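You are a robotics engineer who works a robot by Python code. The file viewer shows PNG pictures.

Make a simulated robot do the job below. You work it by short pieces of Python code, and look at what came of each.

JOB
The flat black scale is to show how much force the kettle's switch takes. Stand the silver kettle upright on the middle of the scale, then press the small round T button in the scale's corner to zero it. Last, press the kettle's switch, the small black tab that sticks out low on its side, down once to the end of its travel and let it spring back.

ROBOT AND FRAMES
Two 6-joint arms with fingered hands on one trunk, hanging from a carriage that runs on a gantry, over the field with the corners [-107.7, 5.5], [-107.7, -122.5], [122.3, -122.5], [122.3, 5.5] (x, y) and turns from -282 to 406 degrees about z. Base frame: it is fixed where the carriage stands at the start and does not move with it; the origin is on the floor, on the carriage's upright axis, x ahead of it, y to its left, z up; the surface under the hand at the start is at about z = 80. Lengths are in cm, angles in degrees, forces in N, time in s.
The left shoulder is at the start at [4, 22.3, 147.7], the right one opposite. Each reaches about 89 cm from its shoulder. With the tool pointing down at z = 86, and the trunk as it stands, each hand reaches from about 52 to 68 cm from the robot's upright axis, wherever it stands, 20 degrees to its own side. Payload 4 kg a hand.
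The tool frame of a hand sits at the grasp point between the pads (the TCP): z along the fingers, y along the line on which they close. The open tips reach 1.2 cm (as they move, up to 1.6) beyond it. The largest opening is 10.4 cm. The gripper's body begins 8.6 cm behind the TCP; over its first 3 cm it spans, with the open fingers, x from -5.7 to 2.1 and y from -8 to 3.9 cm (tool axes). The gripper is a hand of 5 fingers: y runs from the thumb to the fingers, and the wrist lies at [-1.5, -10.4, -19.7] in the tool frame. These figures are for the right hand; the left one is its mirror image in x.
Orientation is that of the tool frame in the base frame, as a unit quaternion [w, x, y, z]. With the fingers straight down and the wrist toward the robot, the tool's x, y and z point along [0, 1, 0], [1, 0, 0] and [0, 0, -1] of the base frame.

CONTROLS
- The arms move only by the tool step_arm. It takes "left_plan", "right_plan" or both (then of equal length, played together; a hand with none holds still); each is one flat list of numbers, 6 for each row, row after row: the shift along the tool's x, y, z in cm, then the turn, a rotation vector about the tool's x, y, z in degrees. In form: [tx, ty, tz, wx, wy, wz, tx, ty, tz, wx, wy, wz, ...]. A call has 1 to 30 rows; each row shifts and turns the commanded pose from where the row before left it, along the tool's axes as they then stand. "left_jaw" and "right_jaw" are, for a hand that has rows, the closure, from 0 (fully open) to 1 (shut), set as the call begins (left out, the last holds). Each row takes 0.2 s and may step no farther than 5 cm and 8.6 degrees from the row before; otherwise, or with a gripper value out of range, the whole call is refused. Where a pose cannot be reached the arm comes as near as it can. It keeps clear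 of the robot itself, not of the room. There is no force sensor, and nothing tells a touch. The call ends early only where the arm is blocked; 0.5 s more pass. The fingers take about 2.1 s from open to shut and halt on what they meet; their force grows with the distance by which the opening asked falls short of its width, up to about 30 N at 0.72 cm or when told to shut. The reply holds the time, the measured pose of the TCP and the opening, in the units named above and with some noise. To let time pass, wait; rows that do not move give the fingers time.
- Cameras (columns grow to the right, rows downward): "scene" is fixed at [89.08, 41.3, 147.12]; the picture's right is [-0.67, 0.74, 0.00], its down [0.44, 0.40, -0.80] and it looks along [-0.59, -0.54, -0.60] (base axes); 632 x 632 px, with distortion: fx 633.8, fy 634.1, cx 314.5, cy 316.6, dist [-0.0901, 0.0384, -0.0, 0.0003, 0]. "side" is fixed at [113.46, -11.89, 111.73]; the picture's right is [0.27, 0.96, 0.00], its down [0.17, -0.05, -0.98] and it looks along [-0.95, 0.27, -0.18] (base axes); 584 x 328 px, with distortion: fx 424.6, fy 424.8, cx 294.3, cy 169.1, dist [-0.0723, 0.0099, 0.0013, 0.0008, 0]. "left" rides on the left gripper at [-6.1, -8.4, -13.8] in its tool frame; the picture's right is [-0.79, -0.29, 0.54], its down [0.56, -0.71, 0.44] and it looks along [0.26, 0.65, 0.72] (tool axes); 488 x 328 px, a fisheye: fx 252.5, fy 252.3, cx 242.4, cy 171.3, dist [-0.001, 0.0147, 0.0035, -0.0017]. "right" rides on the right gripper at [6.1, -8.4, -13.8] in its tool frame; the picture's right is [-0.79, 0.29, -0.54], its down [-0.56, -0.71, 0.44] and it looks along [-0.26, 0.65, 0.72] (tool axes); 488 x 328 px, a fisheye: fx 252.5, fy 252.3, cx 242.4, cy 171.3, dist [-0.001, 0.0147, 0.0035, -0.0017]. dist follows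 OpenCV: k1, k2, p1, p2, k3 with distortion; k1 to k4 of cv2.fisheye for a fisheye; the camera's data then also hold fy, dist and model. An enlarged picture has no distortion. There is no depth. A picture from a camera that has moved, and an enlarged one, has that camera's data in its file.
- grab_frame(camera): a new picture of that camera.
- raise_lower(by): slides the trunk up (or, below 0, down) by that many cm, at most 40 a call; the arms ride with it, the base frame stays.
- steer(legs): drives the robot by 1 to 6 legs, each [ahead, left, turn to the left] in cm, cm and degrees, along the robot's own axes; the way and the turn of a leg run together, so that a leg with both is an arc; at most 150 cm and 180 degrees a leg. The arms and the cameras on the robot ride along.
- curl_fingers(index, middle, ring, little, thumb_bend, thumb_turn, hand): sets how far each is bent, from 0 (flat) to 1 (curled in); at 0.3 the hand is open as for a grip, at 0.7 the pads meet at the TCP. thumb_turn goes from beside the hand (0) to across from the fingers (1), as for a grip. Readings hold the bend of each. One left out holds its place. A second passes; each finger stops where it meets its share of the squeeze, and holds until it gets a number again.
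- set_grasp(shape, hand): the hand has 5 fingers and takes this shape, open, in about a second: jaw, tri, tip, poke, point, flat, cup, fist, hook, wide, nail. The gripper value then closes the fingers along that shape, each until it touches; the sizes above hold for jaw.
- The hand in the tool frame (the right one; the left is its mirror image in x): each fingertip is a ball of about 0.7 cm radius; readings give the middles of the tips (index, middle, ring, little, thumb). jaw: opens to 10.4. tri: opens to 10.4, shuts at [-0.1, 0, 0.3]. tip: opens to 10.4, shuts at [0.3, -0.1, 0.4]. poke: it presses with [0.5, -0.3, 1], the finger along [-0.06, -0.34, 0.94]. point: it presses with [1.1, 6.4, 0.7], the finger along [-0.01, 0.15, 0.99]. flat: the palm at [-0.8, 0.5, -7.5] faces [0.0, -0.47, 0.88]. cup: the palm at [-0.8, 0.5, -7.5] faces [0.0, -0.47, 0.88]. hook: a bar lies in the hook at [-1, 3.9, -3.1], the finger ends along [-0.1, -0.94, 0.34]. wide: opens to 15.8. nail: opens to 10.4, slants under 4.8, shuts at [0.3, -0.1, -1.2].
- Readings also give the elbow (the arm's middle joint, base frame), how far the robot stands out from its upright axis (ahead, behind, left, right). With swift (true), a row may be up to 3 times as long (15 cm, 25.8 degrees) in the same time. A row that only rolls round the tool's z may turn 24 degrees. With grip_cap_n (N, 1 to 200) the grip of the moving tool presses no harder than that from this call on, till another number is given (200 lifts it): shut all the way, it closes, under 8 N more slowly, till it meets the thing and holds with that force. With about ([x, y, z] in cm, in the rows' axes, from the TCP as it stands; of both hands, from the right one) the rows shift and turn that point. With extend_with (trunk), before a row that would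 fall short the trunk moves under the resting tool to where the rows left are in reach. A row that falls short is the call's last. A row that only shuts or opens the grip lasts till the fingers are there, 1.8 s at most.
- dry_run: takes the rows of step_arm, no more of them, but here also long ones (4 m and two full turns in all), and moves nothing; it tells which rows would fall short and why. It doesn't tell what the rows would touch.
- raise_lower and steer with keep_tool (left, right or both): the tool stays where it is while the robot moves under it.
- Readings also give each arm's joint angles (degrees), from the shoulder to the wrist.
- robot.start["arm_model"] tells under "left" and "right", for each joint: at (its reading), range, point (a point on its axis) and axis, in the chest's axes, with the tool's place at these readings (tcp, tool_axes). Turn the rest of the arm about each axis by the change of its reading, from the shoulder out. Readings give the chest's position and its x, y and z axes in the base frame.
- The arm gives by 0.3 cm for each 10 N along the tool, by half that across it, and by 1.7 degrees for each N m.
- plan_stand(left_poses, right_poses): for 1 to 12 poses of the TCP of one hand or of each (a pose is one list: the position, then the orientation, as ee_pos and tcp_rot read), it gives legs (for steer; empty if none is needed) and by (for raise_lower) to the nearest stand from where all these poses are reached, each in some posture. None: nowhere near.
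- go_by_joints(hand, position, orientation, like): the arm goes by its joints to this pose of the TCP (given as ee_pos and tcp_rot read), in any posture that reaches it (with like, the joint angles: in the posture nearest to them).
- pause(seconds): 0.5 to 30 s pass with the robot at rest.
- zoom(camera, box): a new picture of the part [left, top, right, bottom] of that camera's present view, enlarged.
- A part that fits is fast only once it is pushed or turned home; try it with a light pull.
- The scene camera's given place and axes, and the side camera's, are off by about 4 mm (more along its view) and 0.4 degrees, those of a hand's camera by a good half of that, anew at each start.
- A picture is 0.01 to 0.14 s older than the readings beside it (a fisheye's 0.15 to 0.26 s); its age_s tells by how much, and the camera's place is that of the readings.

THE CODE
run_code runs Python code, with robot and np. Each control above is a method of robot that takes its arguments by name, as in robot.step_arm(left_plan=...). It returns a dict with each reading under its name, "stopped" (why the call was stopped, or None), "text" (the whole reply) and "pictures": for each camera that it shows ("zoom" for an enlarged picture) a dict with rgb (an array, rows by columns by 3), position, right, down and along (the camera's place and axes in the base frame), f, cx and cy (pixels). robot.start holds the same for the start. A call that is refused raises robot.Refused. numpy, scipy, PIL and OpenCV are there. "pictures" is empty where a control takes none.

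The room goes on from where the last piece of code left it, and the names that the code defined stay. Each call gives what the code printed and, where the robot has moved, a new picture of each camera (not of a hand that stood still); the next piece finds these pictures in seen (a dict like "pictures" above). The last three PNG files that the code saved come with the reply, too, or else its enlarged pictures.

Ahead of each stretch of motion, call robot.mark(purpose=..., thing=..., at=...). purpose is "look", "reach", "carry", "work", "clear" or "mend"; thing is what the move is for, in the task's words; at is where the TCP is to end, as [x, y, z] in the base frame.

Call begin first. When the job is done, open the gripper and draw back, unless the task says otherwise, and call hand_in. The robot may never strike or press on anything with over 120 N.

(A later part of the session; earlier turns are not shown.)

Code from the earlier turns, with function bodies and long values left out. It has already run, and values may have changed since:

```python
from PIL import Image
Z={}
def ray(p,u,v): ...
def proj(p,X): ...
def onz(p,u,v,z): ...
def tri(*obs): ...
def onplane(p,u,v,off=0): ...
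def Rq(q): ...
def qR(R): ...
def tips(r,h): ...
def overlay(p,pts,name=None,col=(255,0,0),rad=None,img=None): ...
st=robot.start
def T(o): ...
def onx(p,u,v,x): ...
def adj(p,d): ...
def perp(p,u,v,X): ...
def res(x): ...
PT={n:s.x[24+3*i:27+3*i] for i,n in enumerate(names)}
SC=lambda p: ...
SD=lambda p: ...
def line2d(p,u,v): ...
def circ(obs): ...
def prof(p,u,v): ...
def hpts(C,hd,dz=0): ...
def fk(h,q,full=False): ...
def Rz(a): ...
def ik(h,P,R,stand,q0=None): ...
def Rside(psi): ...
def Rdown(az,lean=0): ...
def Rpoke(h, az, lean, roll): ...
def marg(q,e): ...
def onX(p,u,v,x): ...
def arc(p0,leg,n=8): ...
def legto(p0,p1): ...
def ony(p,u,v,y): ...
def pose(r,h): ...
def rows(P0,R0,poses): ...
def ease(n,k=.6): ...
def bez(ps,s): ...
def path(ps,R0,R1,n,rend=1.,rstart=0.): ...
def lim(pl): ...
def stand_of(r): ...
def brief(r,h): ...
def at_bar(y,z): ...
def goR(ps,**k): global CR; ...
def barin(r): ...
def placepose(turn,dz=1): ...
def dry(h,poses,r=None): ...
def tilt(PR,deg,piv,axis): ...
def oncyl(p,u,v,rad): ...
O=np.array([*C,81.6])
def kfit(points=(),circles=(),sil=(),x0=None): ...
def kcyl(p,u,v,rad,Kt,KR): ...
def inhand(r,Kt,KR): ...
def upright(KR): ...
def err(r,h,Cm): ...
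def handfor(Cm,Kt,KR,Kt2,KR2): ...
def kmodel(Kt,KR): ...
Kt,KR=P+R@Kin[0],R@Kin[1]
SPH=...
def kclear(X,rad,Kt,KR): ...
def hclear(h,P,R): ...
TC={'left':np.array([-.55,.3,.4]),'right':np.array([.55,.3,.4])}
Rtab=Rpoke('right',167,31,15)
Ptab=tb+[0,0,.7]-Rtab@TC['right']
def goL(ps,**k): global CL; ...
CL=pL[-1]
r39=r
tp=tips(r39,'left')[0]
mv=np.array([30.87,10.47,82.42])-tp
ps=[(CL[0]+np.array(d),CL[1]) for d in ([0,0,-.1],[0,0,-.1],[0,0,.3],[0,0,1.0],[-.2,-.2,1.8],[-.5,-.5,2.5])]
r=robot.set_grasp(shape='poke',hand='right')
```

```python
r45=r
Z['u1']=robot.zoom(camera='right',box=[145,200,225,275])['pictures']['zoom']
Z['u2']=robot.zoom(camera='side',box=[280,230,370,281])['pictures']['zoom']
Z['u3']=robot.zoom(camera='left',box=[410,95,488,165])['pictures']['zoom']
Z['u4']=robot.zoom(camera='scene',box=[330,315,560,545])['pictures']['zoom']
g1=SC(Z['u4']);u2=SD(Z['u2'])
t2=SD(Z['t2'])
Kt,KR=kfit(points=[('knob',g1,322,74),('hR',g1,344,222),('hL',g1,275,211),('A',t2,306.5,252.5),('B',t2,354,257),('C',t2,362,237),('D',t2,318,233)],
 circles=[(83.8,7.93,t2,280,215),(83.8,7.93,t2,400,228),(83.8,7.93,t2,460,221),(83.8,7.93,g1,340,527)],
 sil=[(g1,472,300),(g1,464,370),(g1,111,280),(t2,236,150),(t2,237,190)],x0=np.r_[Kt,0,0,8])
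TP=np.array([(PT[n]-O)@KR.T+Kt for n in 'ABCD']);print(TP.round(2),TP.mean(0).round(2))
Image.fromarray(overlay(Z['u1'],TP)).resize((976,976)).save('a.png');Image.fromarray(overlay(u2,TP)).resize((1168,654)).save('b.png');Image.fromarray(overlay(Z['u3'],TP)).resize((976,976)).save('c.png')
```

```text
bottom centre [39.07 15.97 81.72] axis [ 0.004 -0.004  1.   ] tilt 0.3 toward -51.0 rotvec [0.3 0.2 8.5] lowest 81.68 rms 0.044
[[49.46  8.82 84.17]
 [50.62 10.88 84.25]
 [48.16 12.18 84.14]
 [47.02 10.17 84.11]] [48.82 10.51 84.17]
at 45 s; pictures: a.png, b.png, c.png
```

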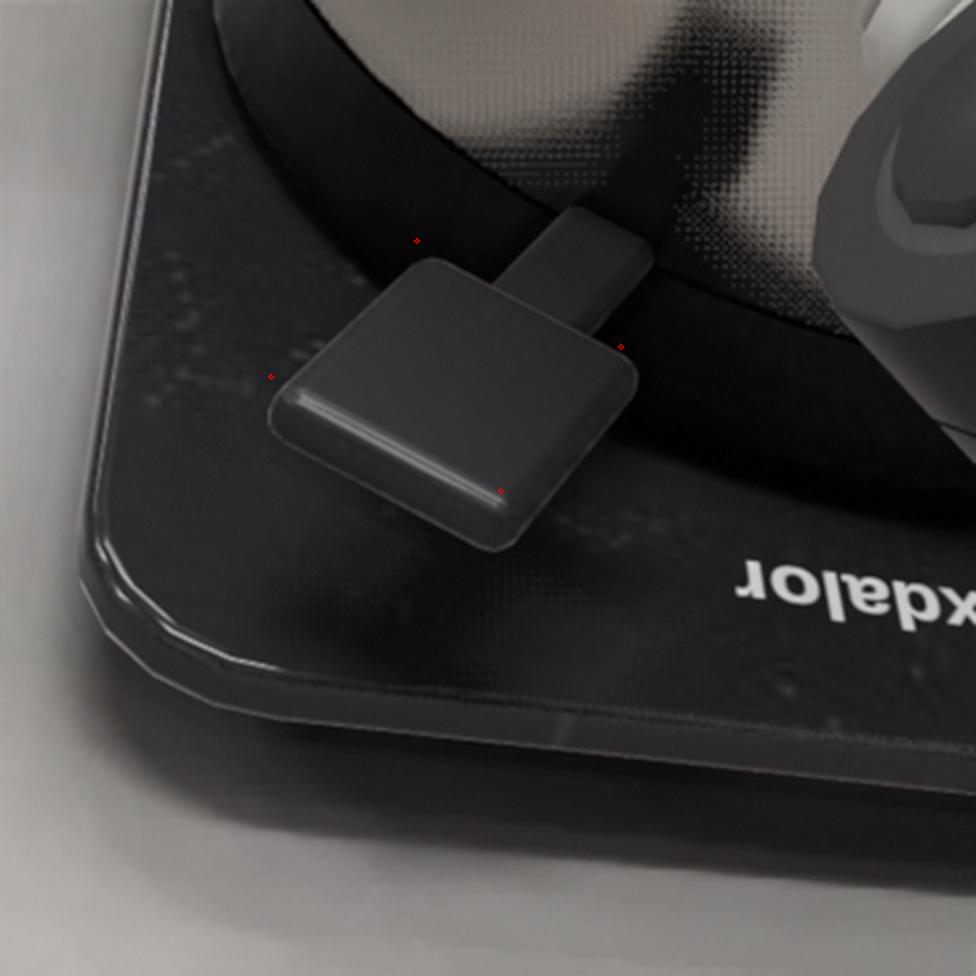

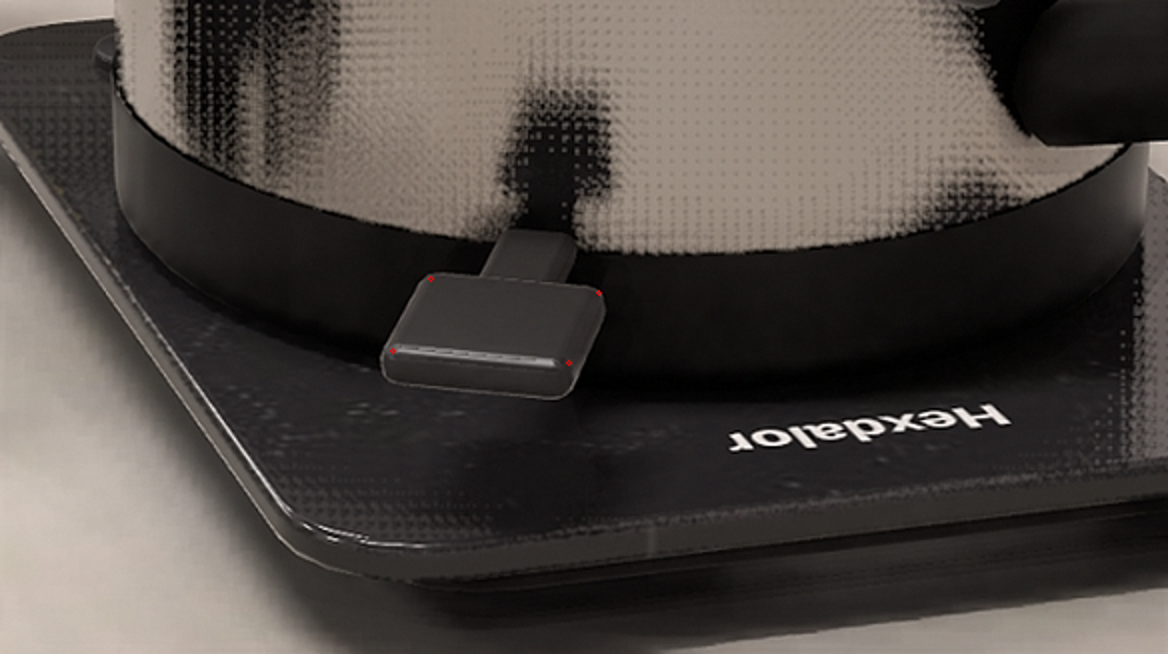

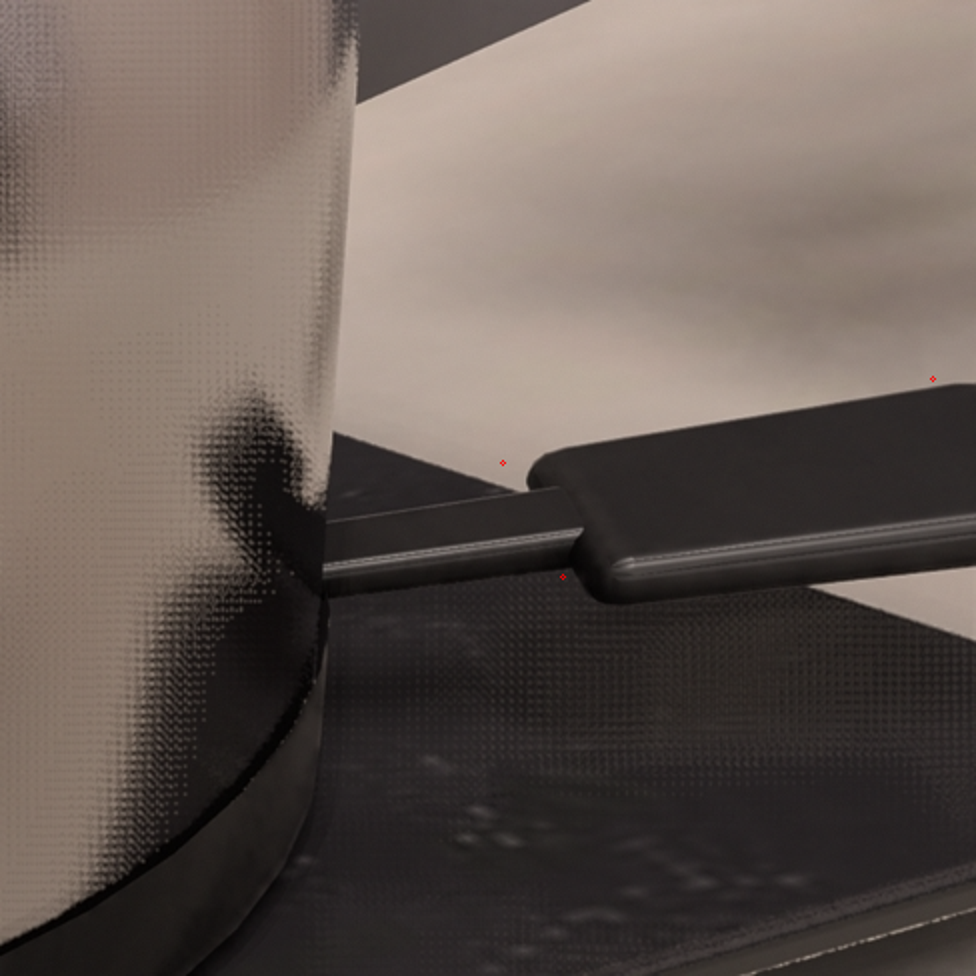

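```python
CR=pose(r45,'right');CL=pose(r45,'left')
tb=np.array([49.1,10.45,84.2]);TC['right']=np.array([.53,0,.33])
Ptab=tb+[0,0,.7+.6]-Rtab@TC['right']
n=9
pr=path([CR[0],Ptab+[1.5,-.7,4],Ptab],CR[1],Rtab,n,rend=.8)
pL=path([CL[0],CL[0]+[-2,-1.5,3],CL[0]+[-7.5,-1.5,6.5]],CL[1],CL[1],n)
print([hclear('right',*p)[0] for p in pr],[hclear('left',*p)[0] for p in pL],hclear('right',Ptab-[0,0,2],Rtab))
P,R=pL[-1];cam=dict(seen['left']) if 'left' in seen else None
camp=P+R@[-6.1,-8.4,-13.8];print('cam',camp.round(1),'left hand min x',(P+SPH[:,:3]*[-1,1,1]@R.T)[:,[0,2]].round(0)[[7,10,17,18]])
d=robot.dry_run(right_plan=rows(*CR,pr+[(Ptab-[0,0,2.3],Rtab)]),left_plan=rows(*CL,pL+[pL[-1]]))['text'].split('\n')[0];print(d)
if 'every row' in d:
    robot.mark(purpose='reach',thing="kettle's switch",at=[float(v) for v in Ptab])
    r=robot.step_arm(right_plan=rows(*CR,pr),left_plan=rows(*CL,pL));CR=pr[-1];CL=pL[-1]
    brief(r,'right');err(r,'right',CR);err(r,'left',CL);print('tip',tips(r,'right')[0].round(2))
    lc=r['pictures']['left'] if 'left' in r['pictures'] else robot.grab_frame(camera='left')['pictures']['left']
    uv=proj(lc,[[30.8,16,81.8]])[0];print(uv,proj(lc,[tb]))
    BD=[int(uv[0]-32),int(uv[1]-32),int(uv[0]+32),int(uv[1]+32)]
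    def watch():
        a=robot.zoom(camera='left',box=BD)['pictures']['zoom'];b=robot.zoom(camera='side',box=[280,225,370,276])['pictures']['zoom'];c=robot.zoom(camera='right',box=[170,180,270,280])['pictures']['zoom']
        Image.fromarray(np.hstack([np.rot90(a['rgb']),c['rgb']])).save('a.png');Image.fromarray(b['rgb']).resize((1168,654)).save('b.png');return a,b,c
    W0=watch()
```

```text
[7.1, 6.6, 5.8, 4.7, 3.7, 2.7, 2.1, 1.7, 1.5] [1.9, 2.4, 3.2, 4.1, 5.2, 6.3, 7.4, 8.4, 9.0] (1.5, 5, 1.3)
cam [ 27.6  -4.3 102.3] left hand min x [[ 16.  96.]
 [ 16. 100.]
 [ 18. 100.]
 [ 20. 101.]]
every row is in reach
t 47.7 stopped None pos [49.56, 10.89, 85.75] rot [-0.264, -0.566, 0.77, 0.13] open 0.0 
bend [0.71, 0.93, 0.95, 0.96, 1.0, 1.0] tips [[0.5, 0.03, 0.34], [-1.0, -0.39, -4.71], [-2.64, -0.69, -5.52], [-4.15, -0.98, -6.27], [0.62, -0.3, -4.13]] 
q [-3.1, -6.9, 0.0, 82.2, 64.3, -46.2, -68.9] chest [72.71, -27.92, 145.36]
err [ 0.16 -0.09  0.11] [-0.01  0.12 -0.19]
err [-0.06 -0.11 -0.13] [-0.14 -0.02  0.1 ]
tip [49.24 10.4  85.61]
[354.10739879 204.50678825] [[513.86245348 150.16440983]]
at 48 s; pictures: scene, right, left, side, a.png, b.png
```

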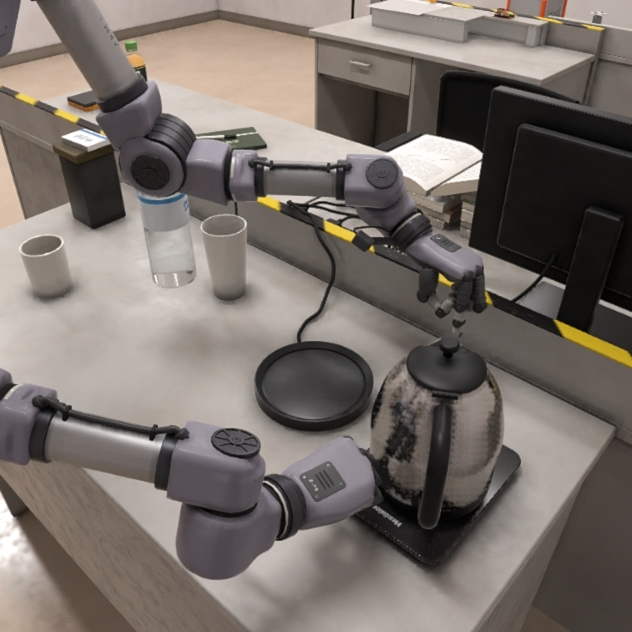

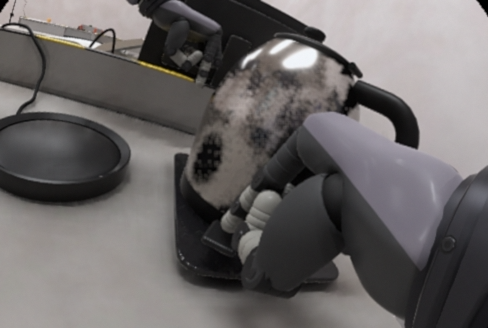

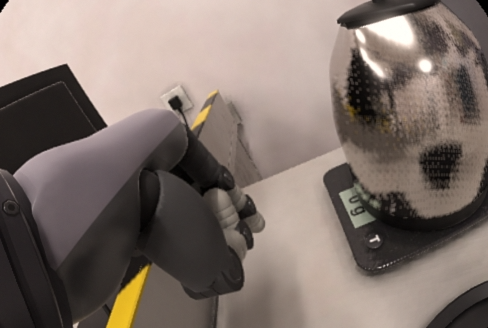

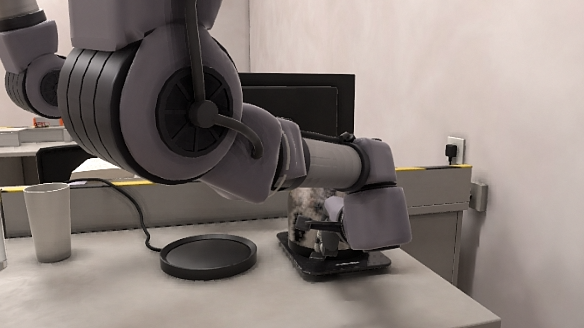

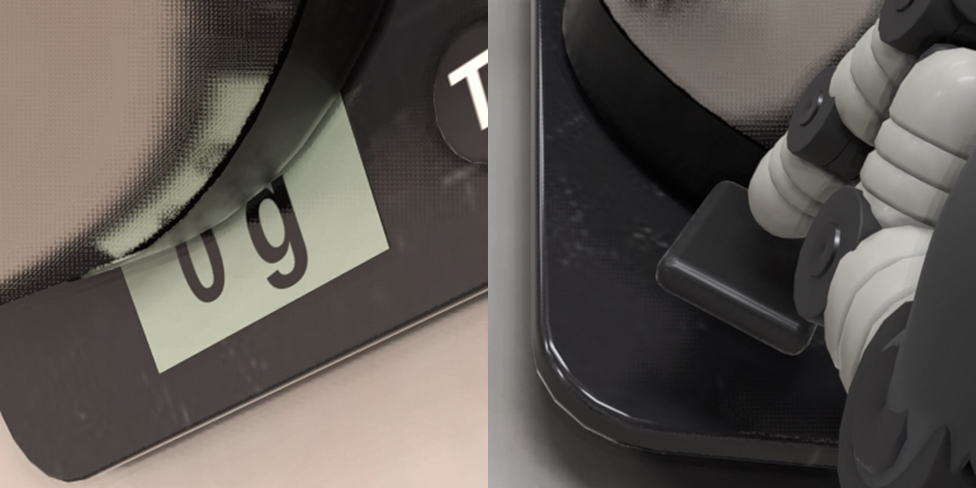

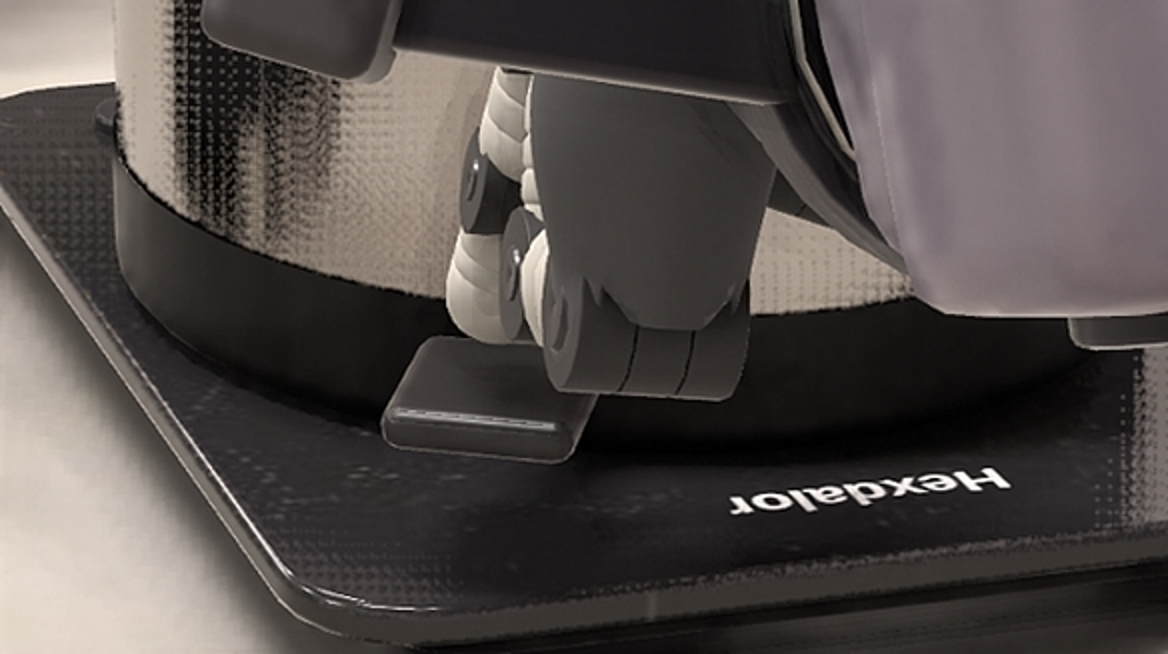

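```python
robot.mark(purpose='work',thing="kettle's switch",at=[float(v) for v in CR[0]+[0,0,-2]])
ps=[(CR[0]+np.array([-.1*a,.03*a,-b]),CR[1]) for a,b in((.5,.3),(1,.65),(1,.9),(1,1.1),(1,1.3))]
r=goR(ps);err(r,'right',CR);print(r['time'],r['stopped'],r['right_fingertips'][0],'tip',tips(r,'right')[0].round(2))
W1=watch()
```

```text
err [0.1  0.07 0.15] [-0.01  0.12 -0.19]
48.9 None [0.5, 0.03, 0.34] tip [49.08 10.59 84.35]
at 49 s; pictures: scene, right, side, a.png, b.png
```

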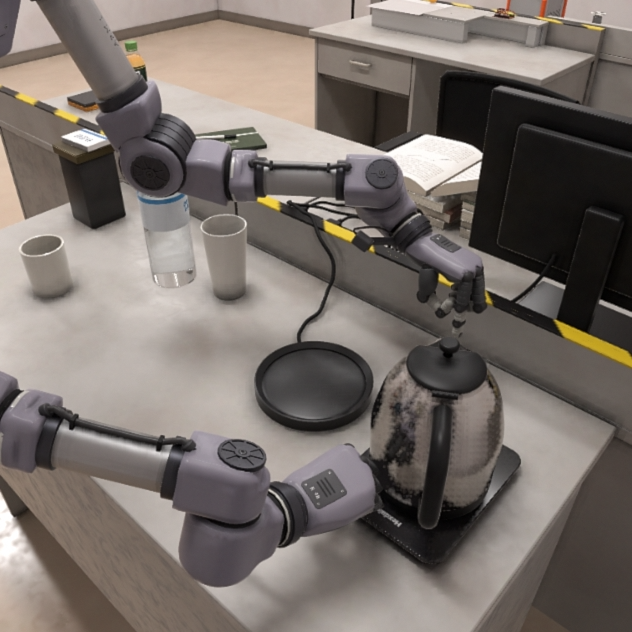

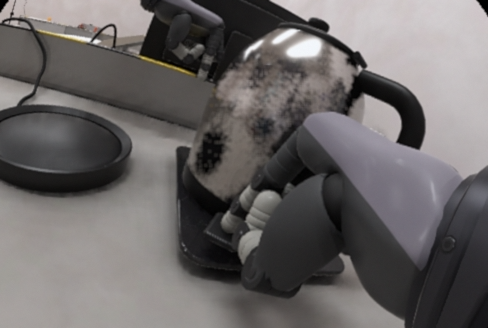

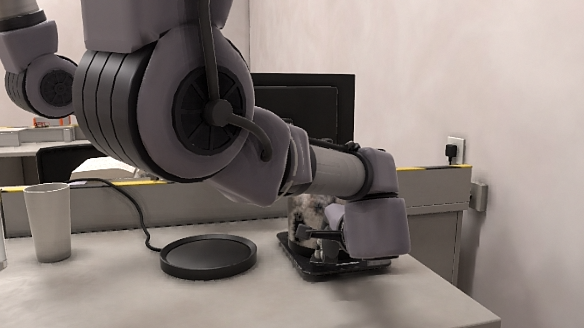

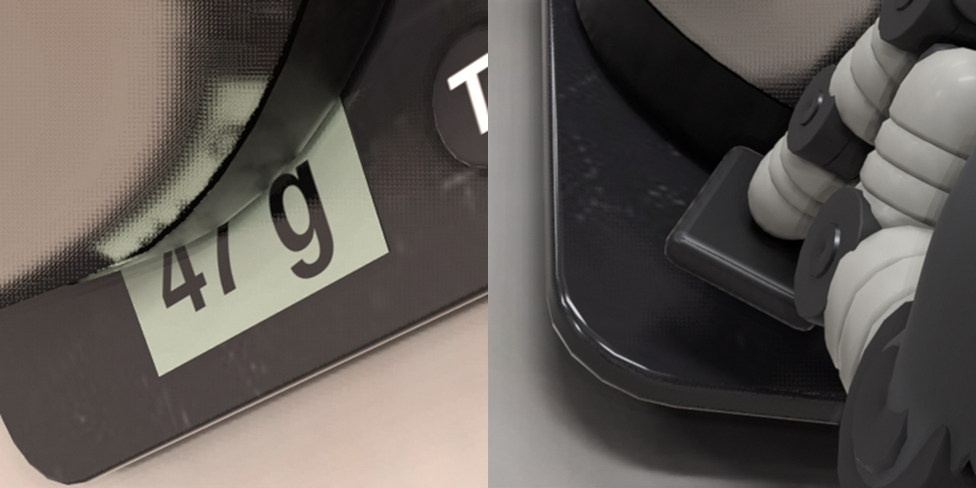

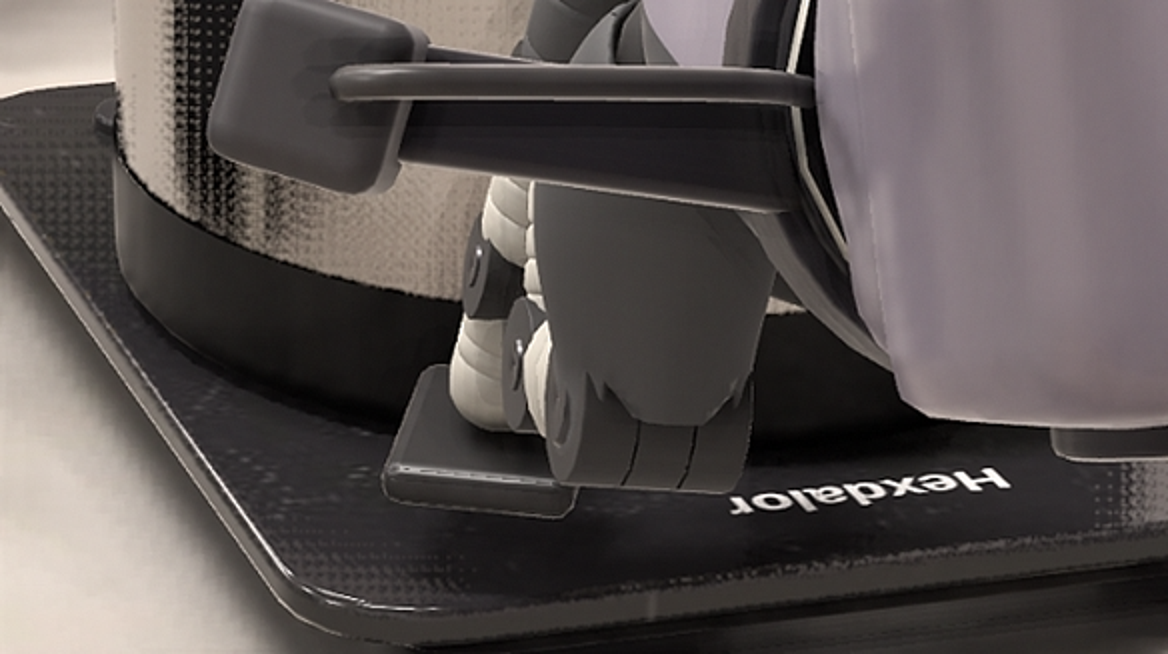

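```python
ps=[(CR[0]+np.array([-.05*s,0,-.35*s]),CR[1]) for s in (.5,1,1)]
r=goR(ps);err(r,'right',CR);print(r['time'],r['stopped'],r['right_fingertips'][0],'tip',tips(r,'right')[0].round(2))
W2=watch()
```

```text
err [0.11 0.07 0.28] [-0.01  0.12 -0.19]
49.8 None [0.51, -0.14, 0.26] tip [49.22 10.53 84.12]
at 50 s; pictures: scene, side, a.png, b.png
```

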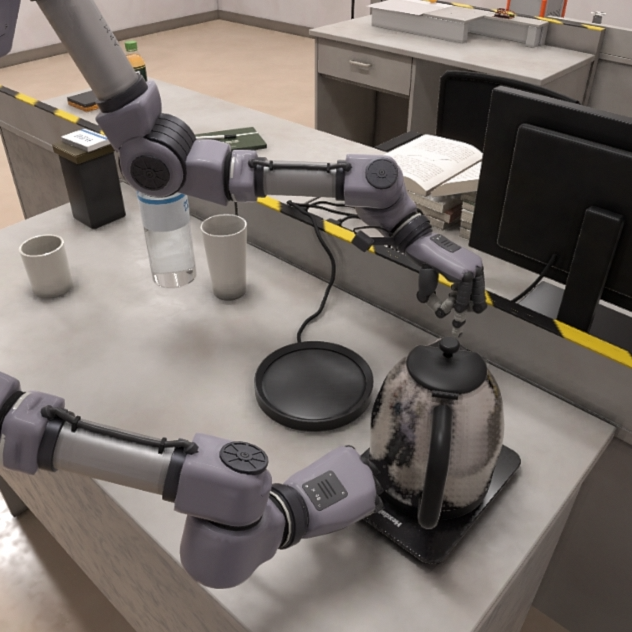

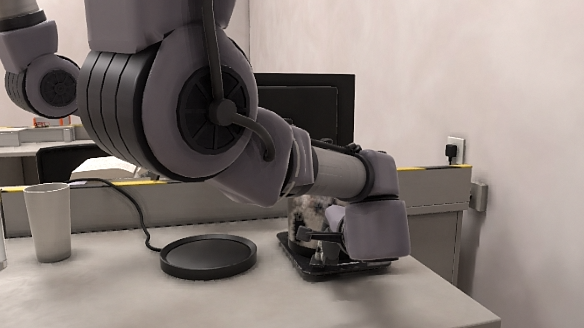

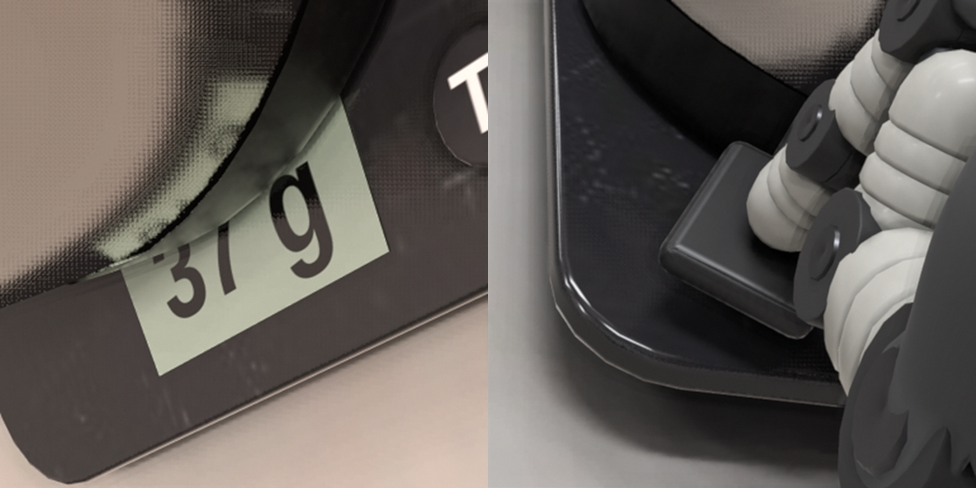

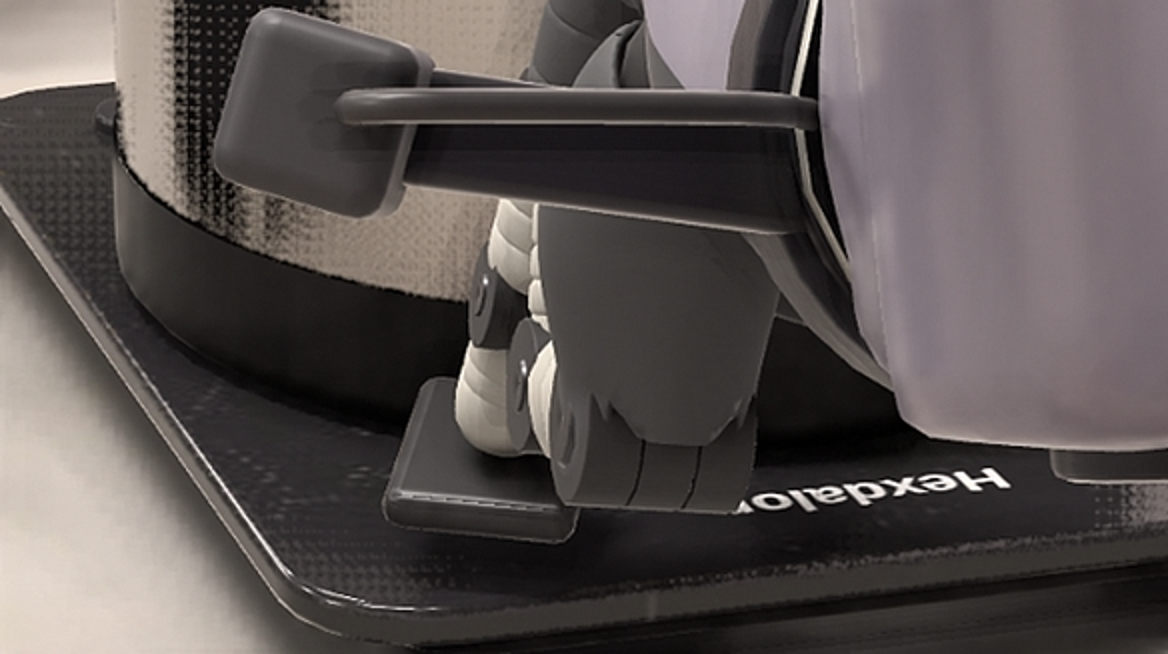

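```python
ps=[(CR[0]+np.array([-.05*s,0,-.25*s]),CR[1]) for s in (.5,1,1)]
r=goR(ps);err(r,'right',CR);print(r['time'],r['stopped'],r['right_fingertips'][0],'tip',tips(r,'right')[0].round(2))
W3=watch()
```

```text
err [0.12 0.06 0.49] [ 0.05  0.46 -0.15]
50.7 None [0.49, 0.03, 0.29] tip [49.03 10.59 84.13]
at 51 s; pictures: scene, side, a.png, b.png
```

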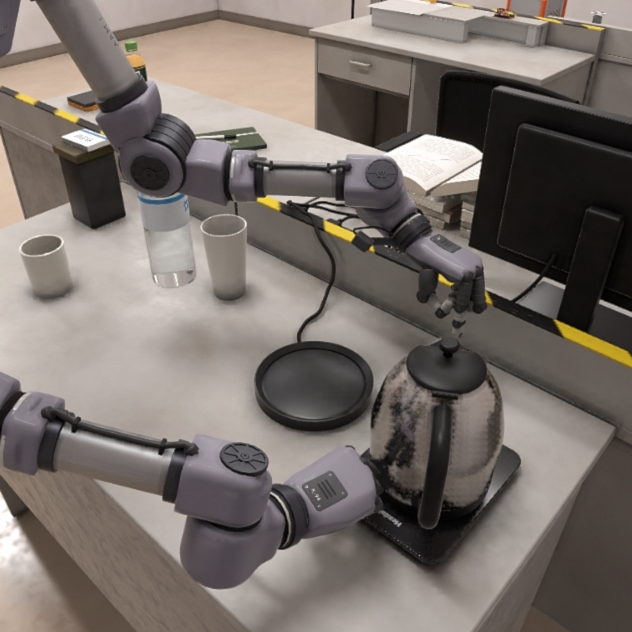

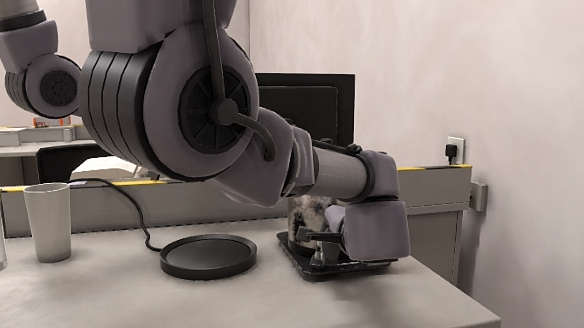

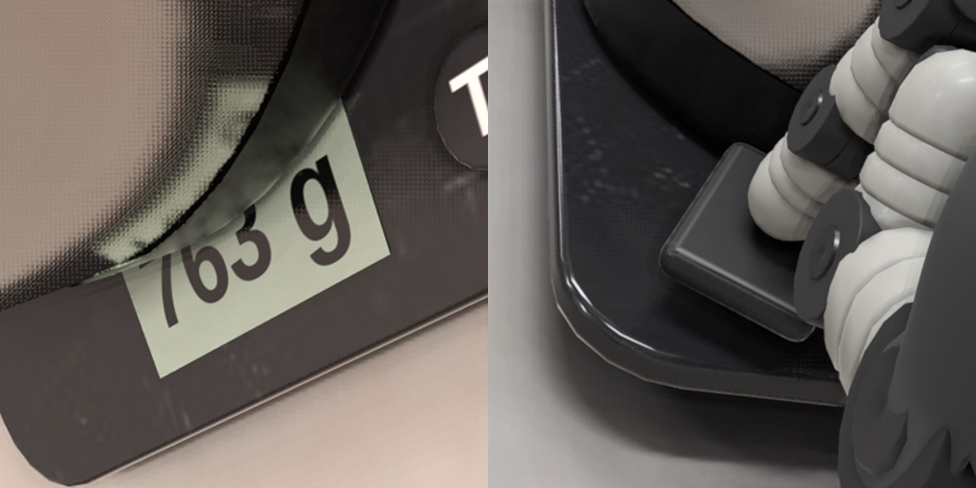

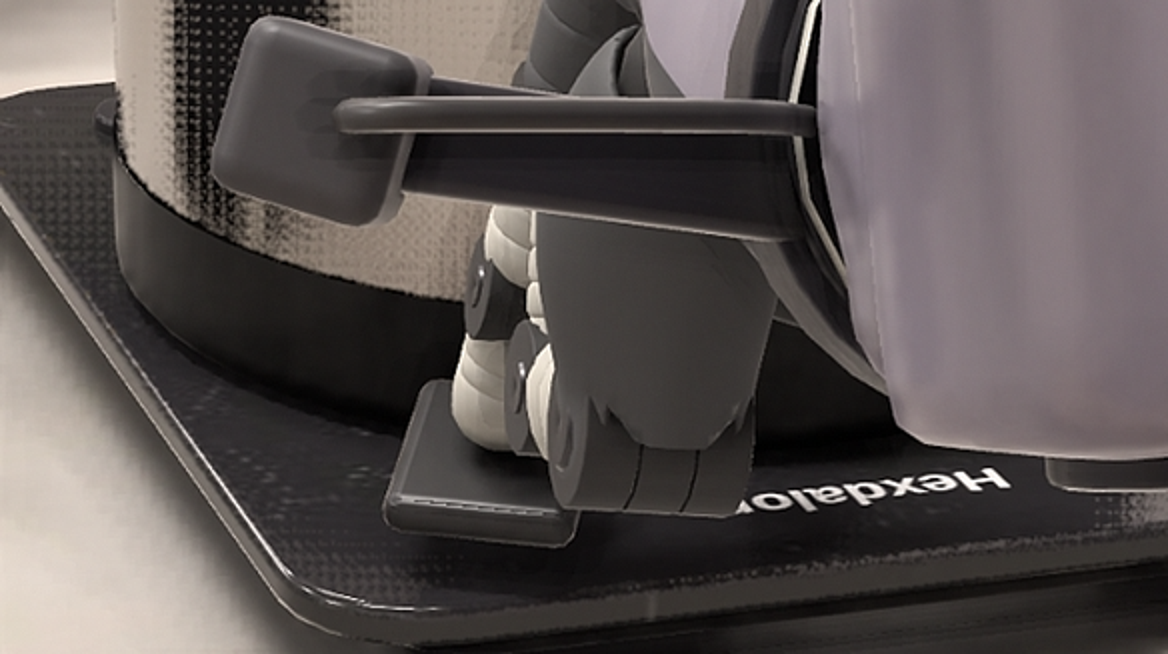

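```python
P0=CR[0].copy();Pend=P0+np.array([11,-1,13])
robot.mark(purpose='clear',thing="kettle's switch",at=[float(v) for v in Pend])
ps=[(P0+np.array(d),CR[1]) for d in ([0,0,.5],[.03,0,1.2],[.15,-.05,2.1])]+path([P0+[.15,-.05,2.1],P0+[1.5,-.7,7],Pend],CR[1],CR[1],8)
print([hclear('right',*p)[0] for p in ps])
d=robot.dry_run(right_plan=rows(*CR,ps))['text'].split('\n')[0];print(d)
if 'every row' in d:
    r=goR(ps);brief(r,'right');err(r,'right',CR)
    a=robot.zoom(camera='left',box=BD)['pictures']['zoom'];b=robot.zoom(camera='side',box=[280,225,370,276])['pictures']['zoom']
    Image.fromarray(np.rot90(a['rgb'])).save('a.png');Image.fromarray(overlay(SD(b),TP)).resize((1168,654)).save('b.png')
```

```text
[1.3, 1.3, 1.4, 1.7, 2.4, 3.6, 5.4, 7.4, 9.4, 11.2, 12.5]
every row is in reach
t 53.5 stopped None pos [60.33, 9.99, 96.83] rot [-0.265, -0.567, 0.769, 0.13] open 0.0 
bend [0.71, 0.93, 0.95, 0.96, 1.0, 1.0] tips [[0.51, -0.04, 0.35], [-1.0, -0.39, -4.71], [-2.64, -0.69, -5.52], [-4.15, -0.98, -6.27], [0.56, -0.4, -4.04]] 
q [-20.1, 5.1, 0.0, 116.9, 61.9, -52.8, -47.1] chest [72.71, -27.91, 145.36]
err [ 0.13 -0.02  0.09] [-0.03  0.22 -0.02]
at 54 s; pictures: scene, right, side, a.png, b.png
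```

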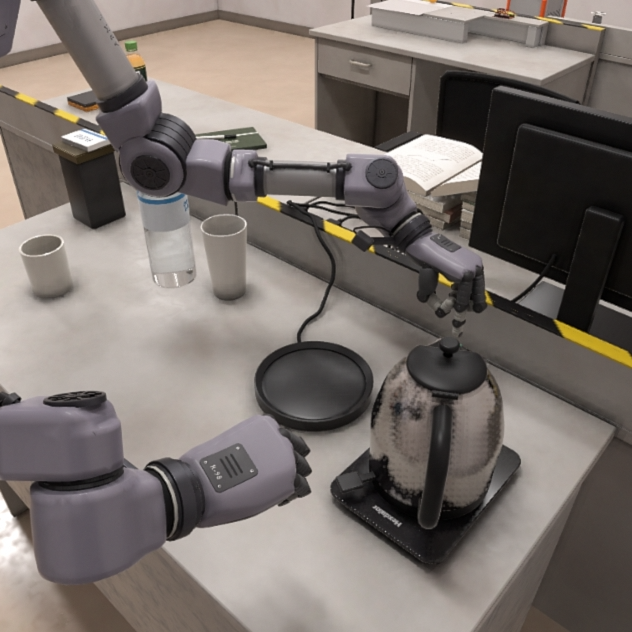

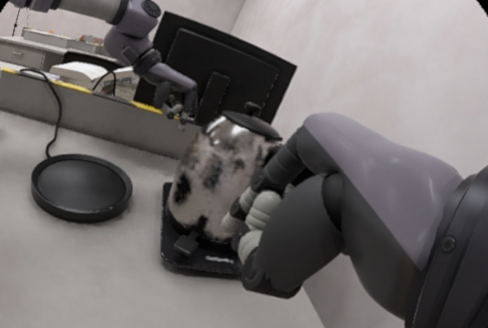

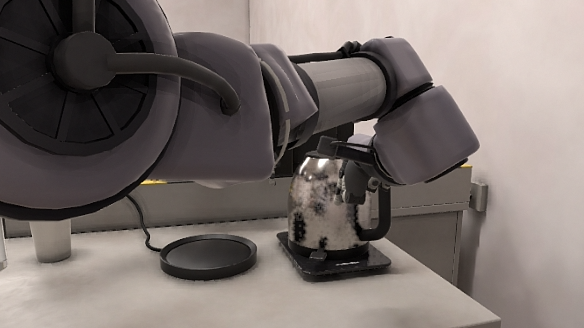

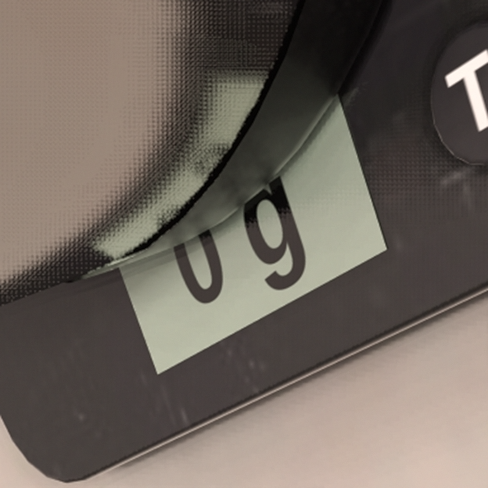

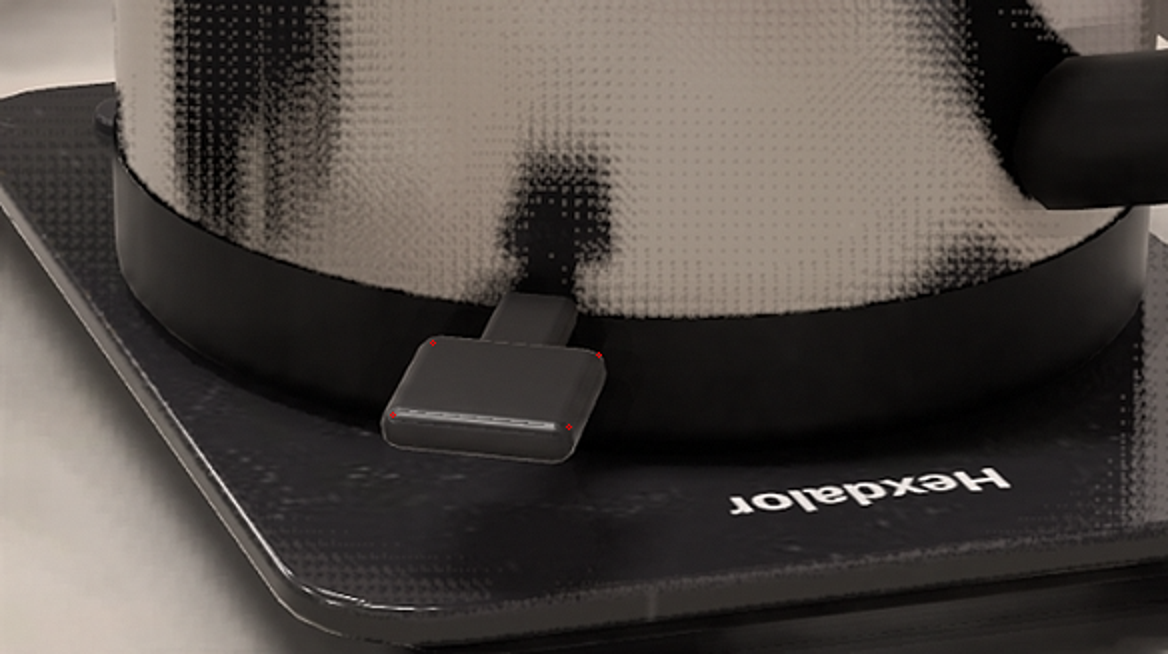

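```python
for h in('right','left'):
    P,R=pose(r,h);X=P+np.array(st[h+'_fingertips'])@R.T;print(h,kclear(X,.8,Kt,KR).round(1),X[:,0].min().round(1),X[:,2].min().round(1))
robot.mark(purpose='clear',thing='silver kettle on the scale',at=[float(v) for v in pose(r,'right')[0]])
r=robot.set_grasp(shape='jaw',hand='right');r=robot.set_grasp(shape='jaw',hand='left');print(r['time'],r['left_opening'],r['right_opening'])
a=robot.zoom(camera='left',box=BD)['pictures']['zoom'];Image.fromarray(np.rot90(a['rgb'])).save('a.png')
f=robot.grab_frame(camera='scene')['pictures']['scene']
Image.fromarray(np.hstack([st['pictures']['scene']['rgb'],f['rgb']])).save('b.png')
```

```text
right [10.   9.5  8.5  8.9 18.4] 55.3 93.7
left [ 8.3 10.2 12.3 15.2 11.8] 15.8 89.2
55.4 9.35 9.74
at 57 s; pictures: scene, right, left, side, a.png, b.png
```

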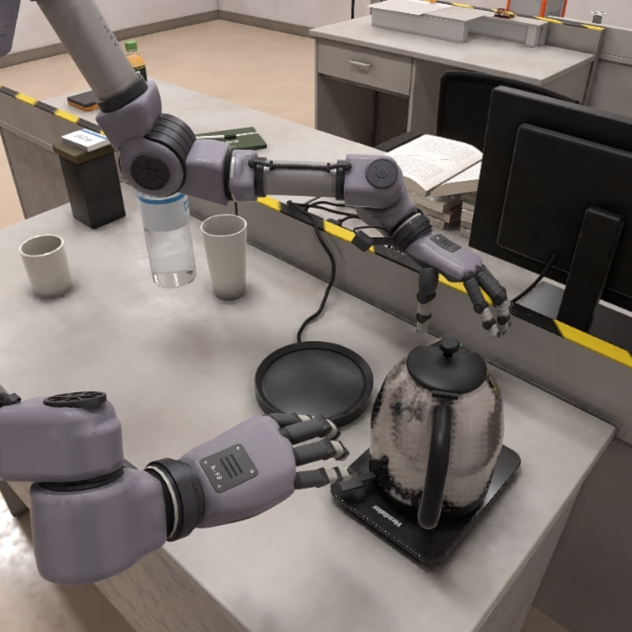

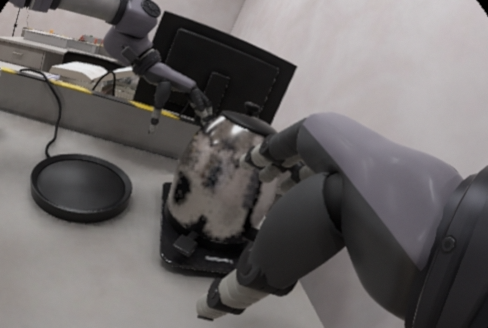

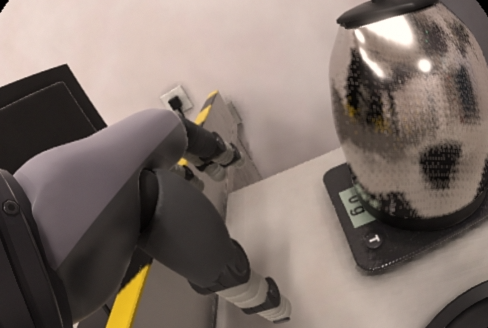

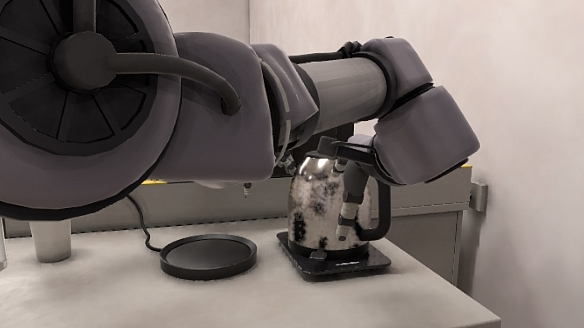

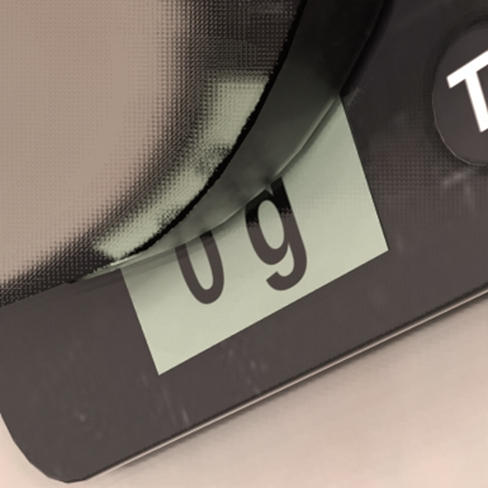

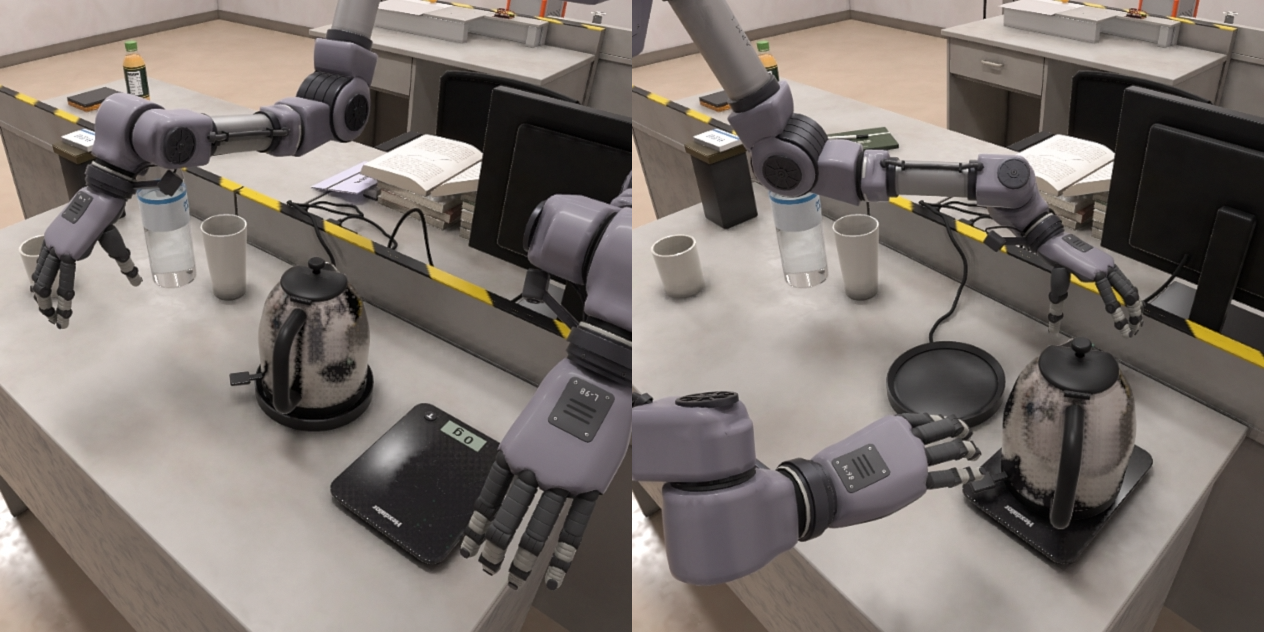

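Request:
hand_in()

```text
Handed in.
```

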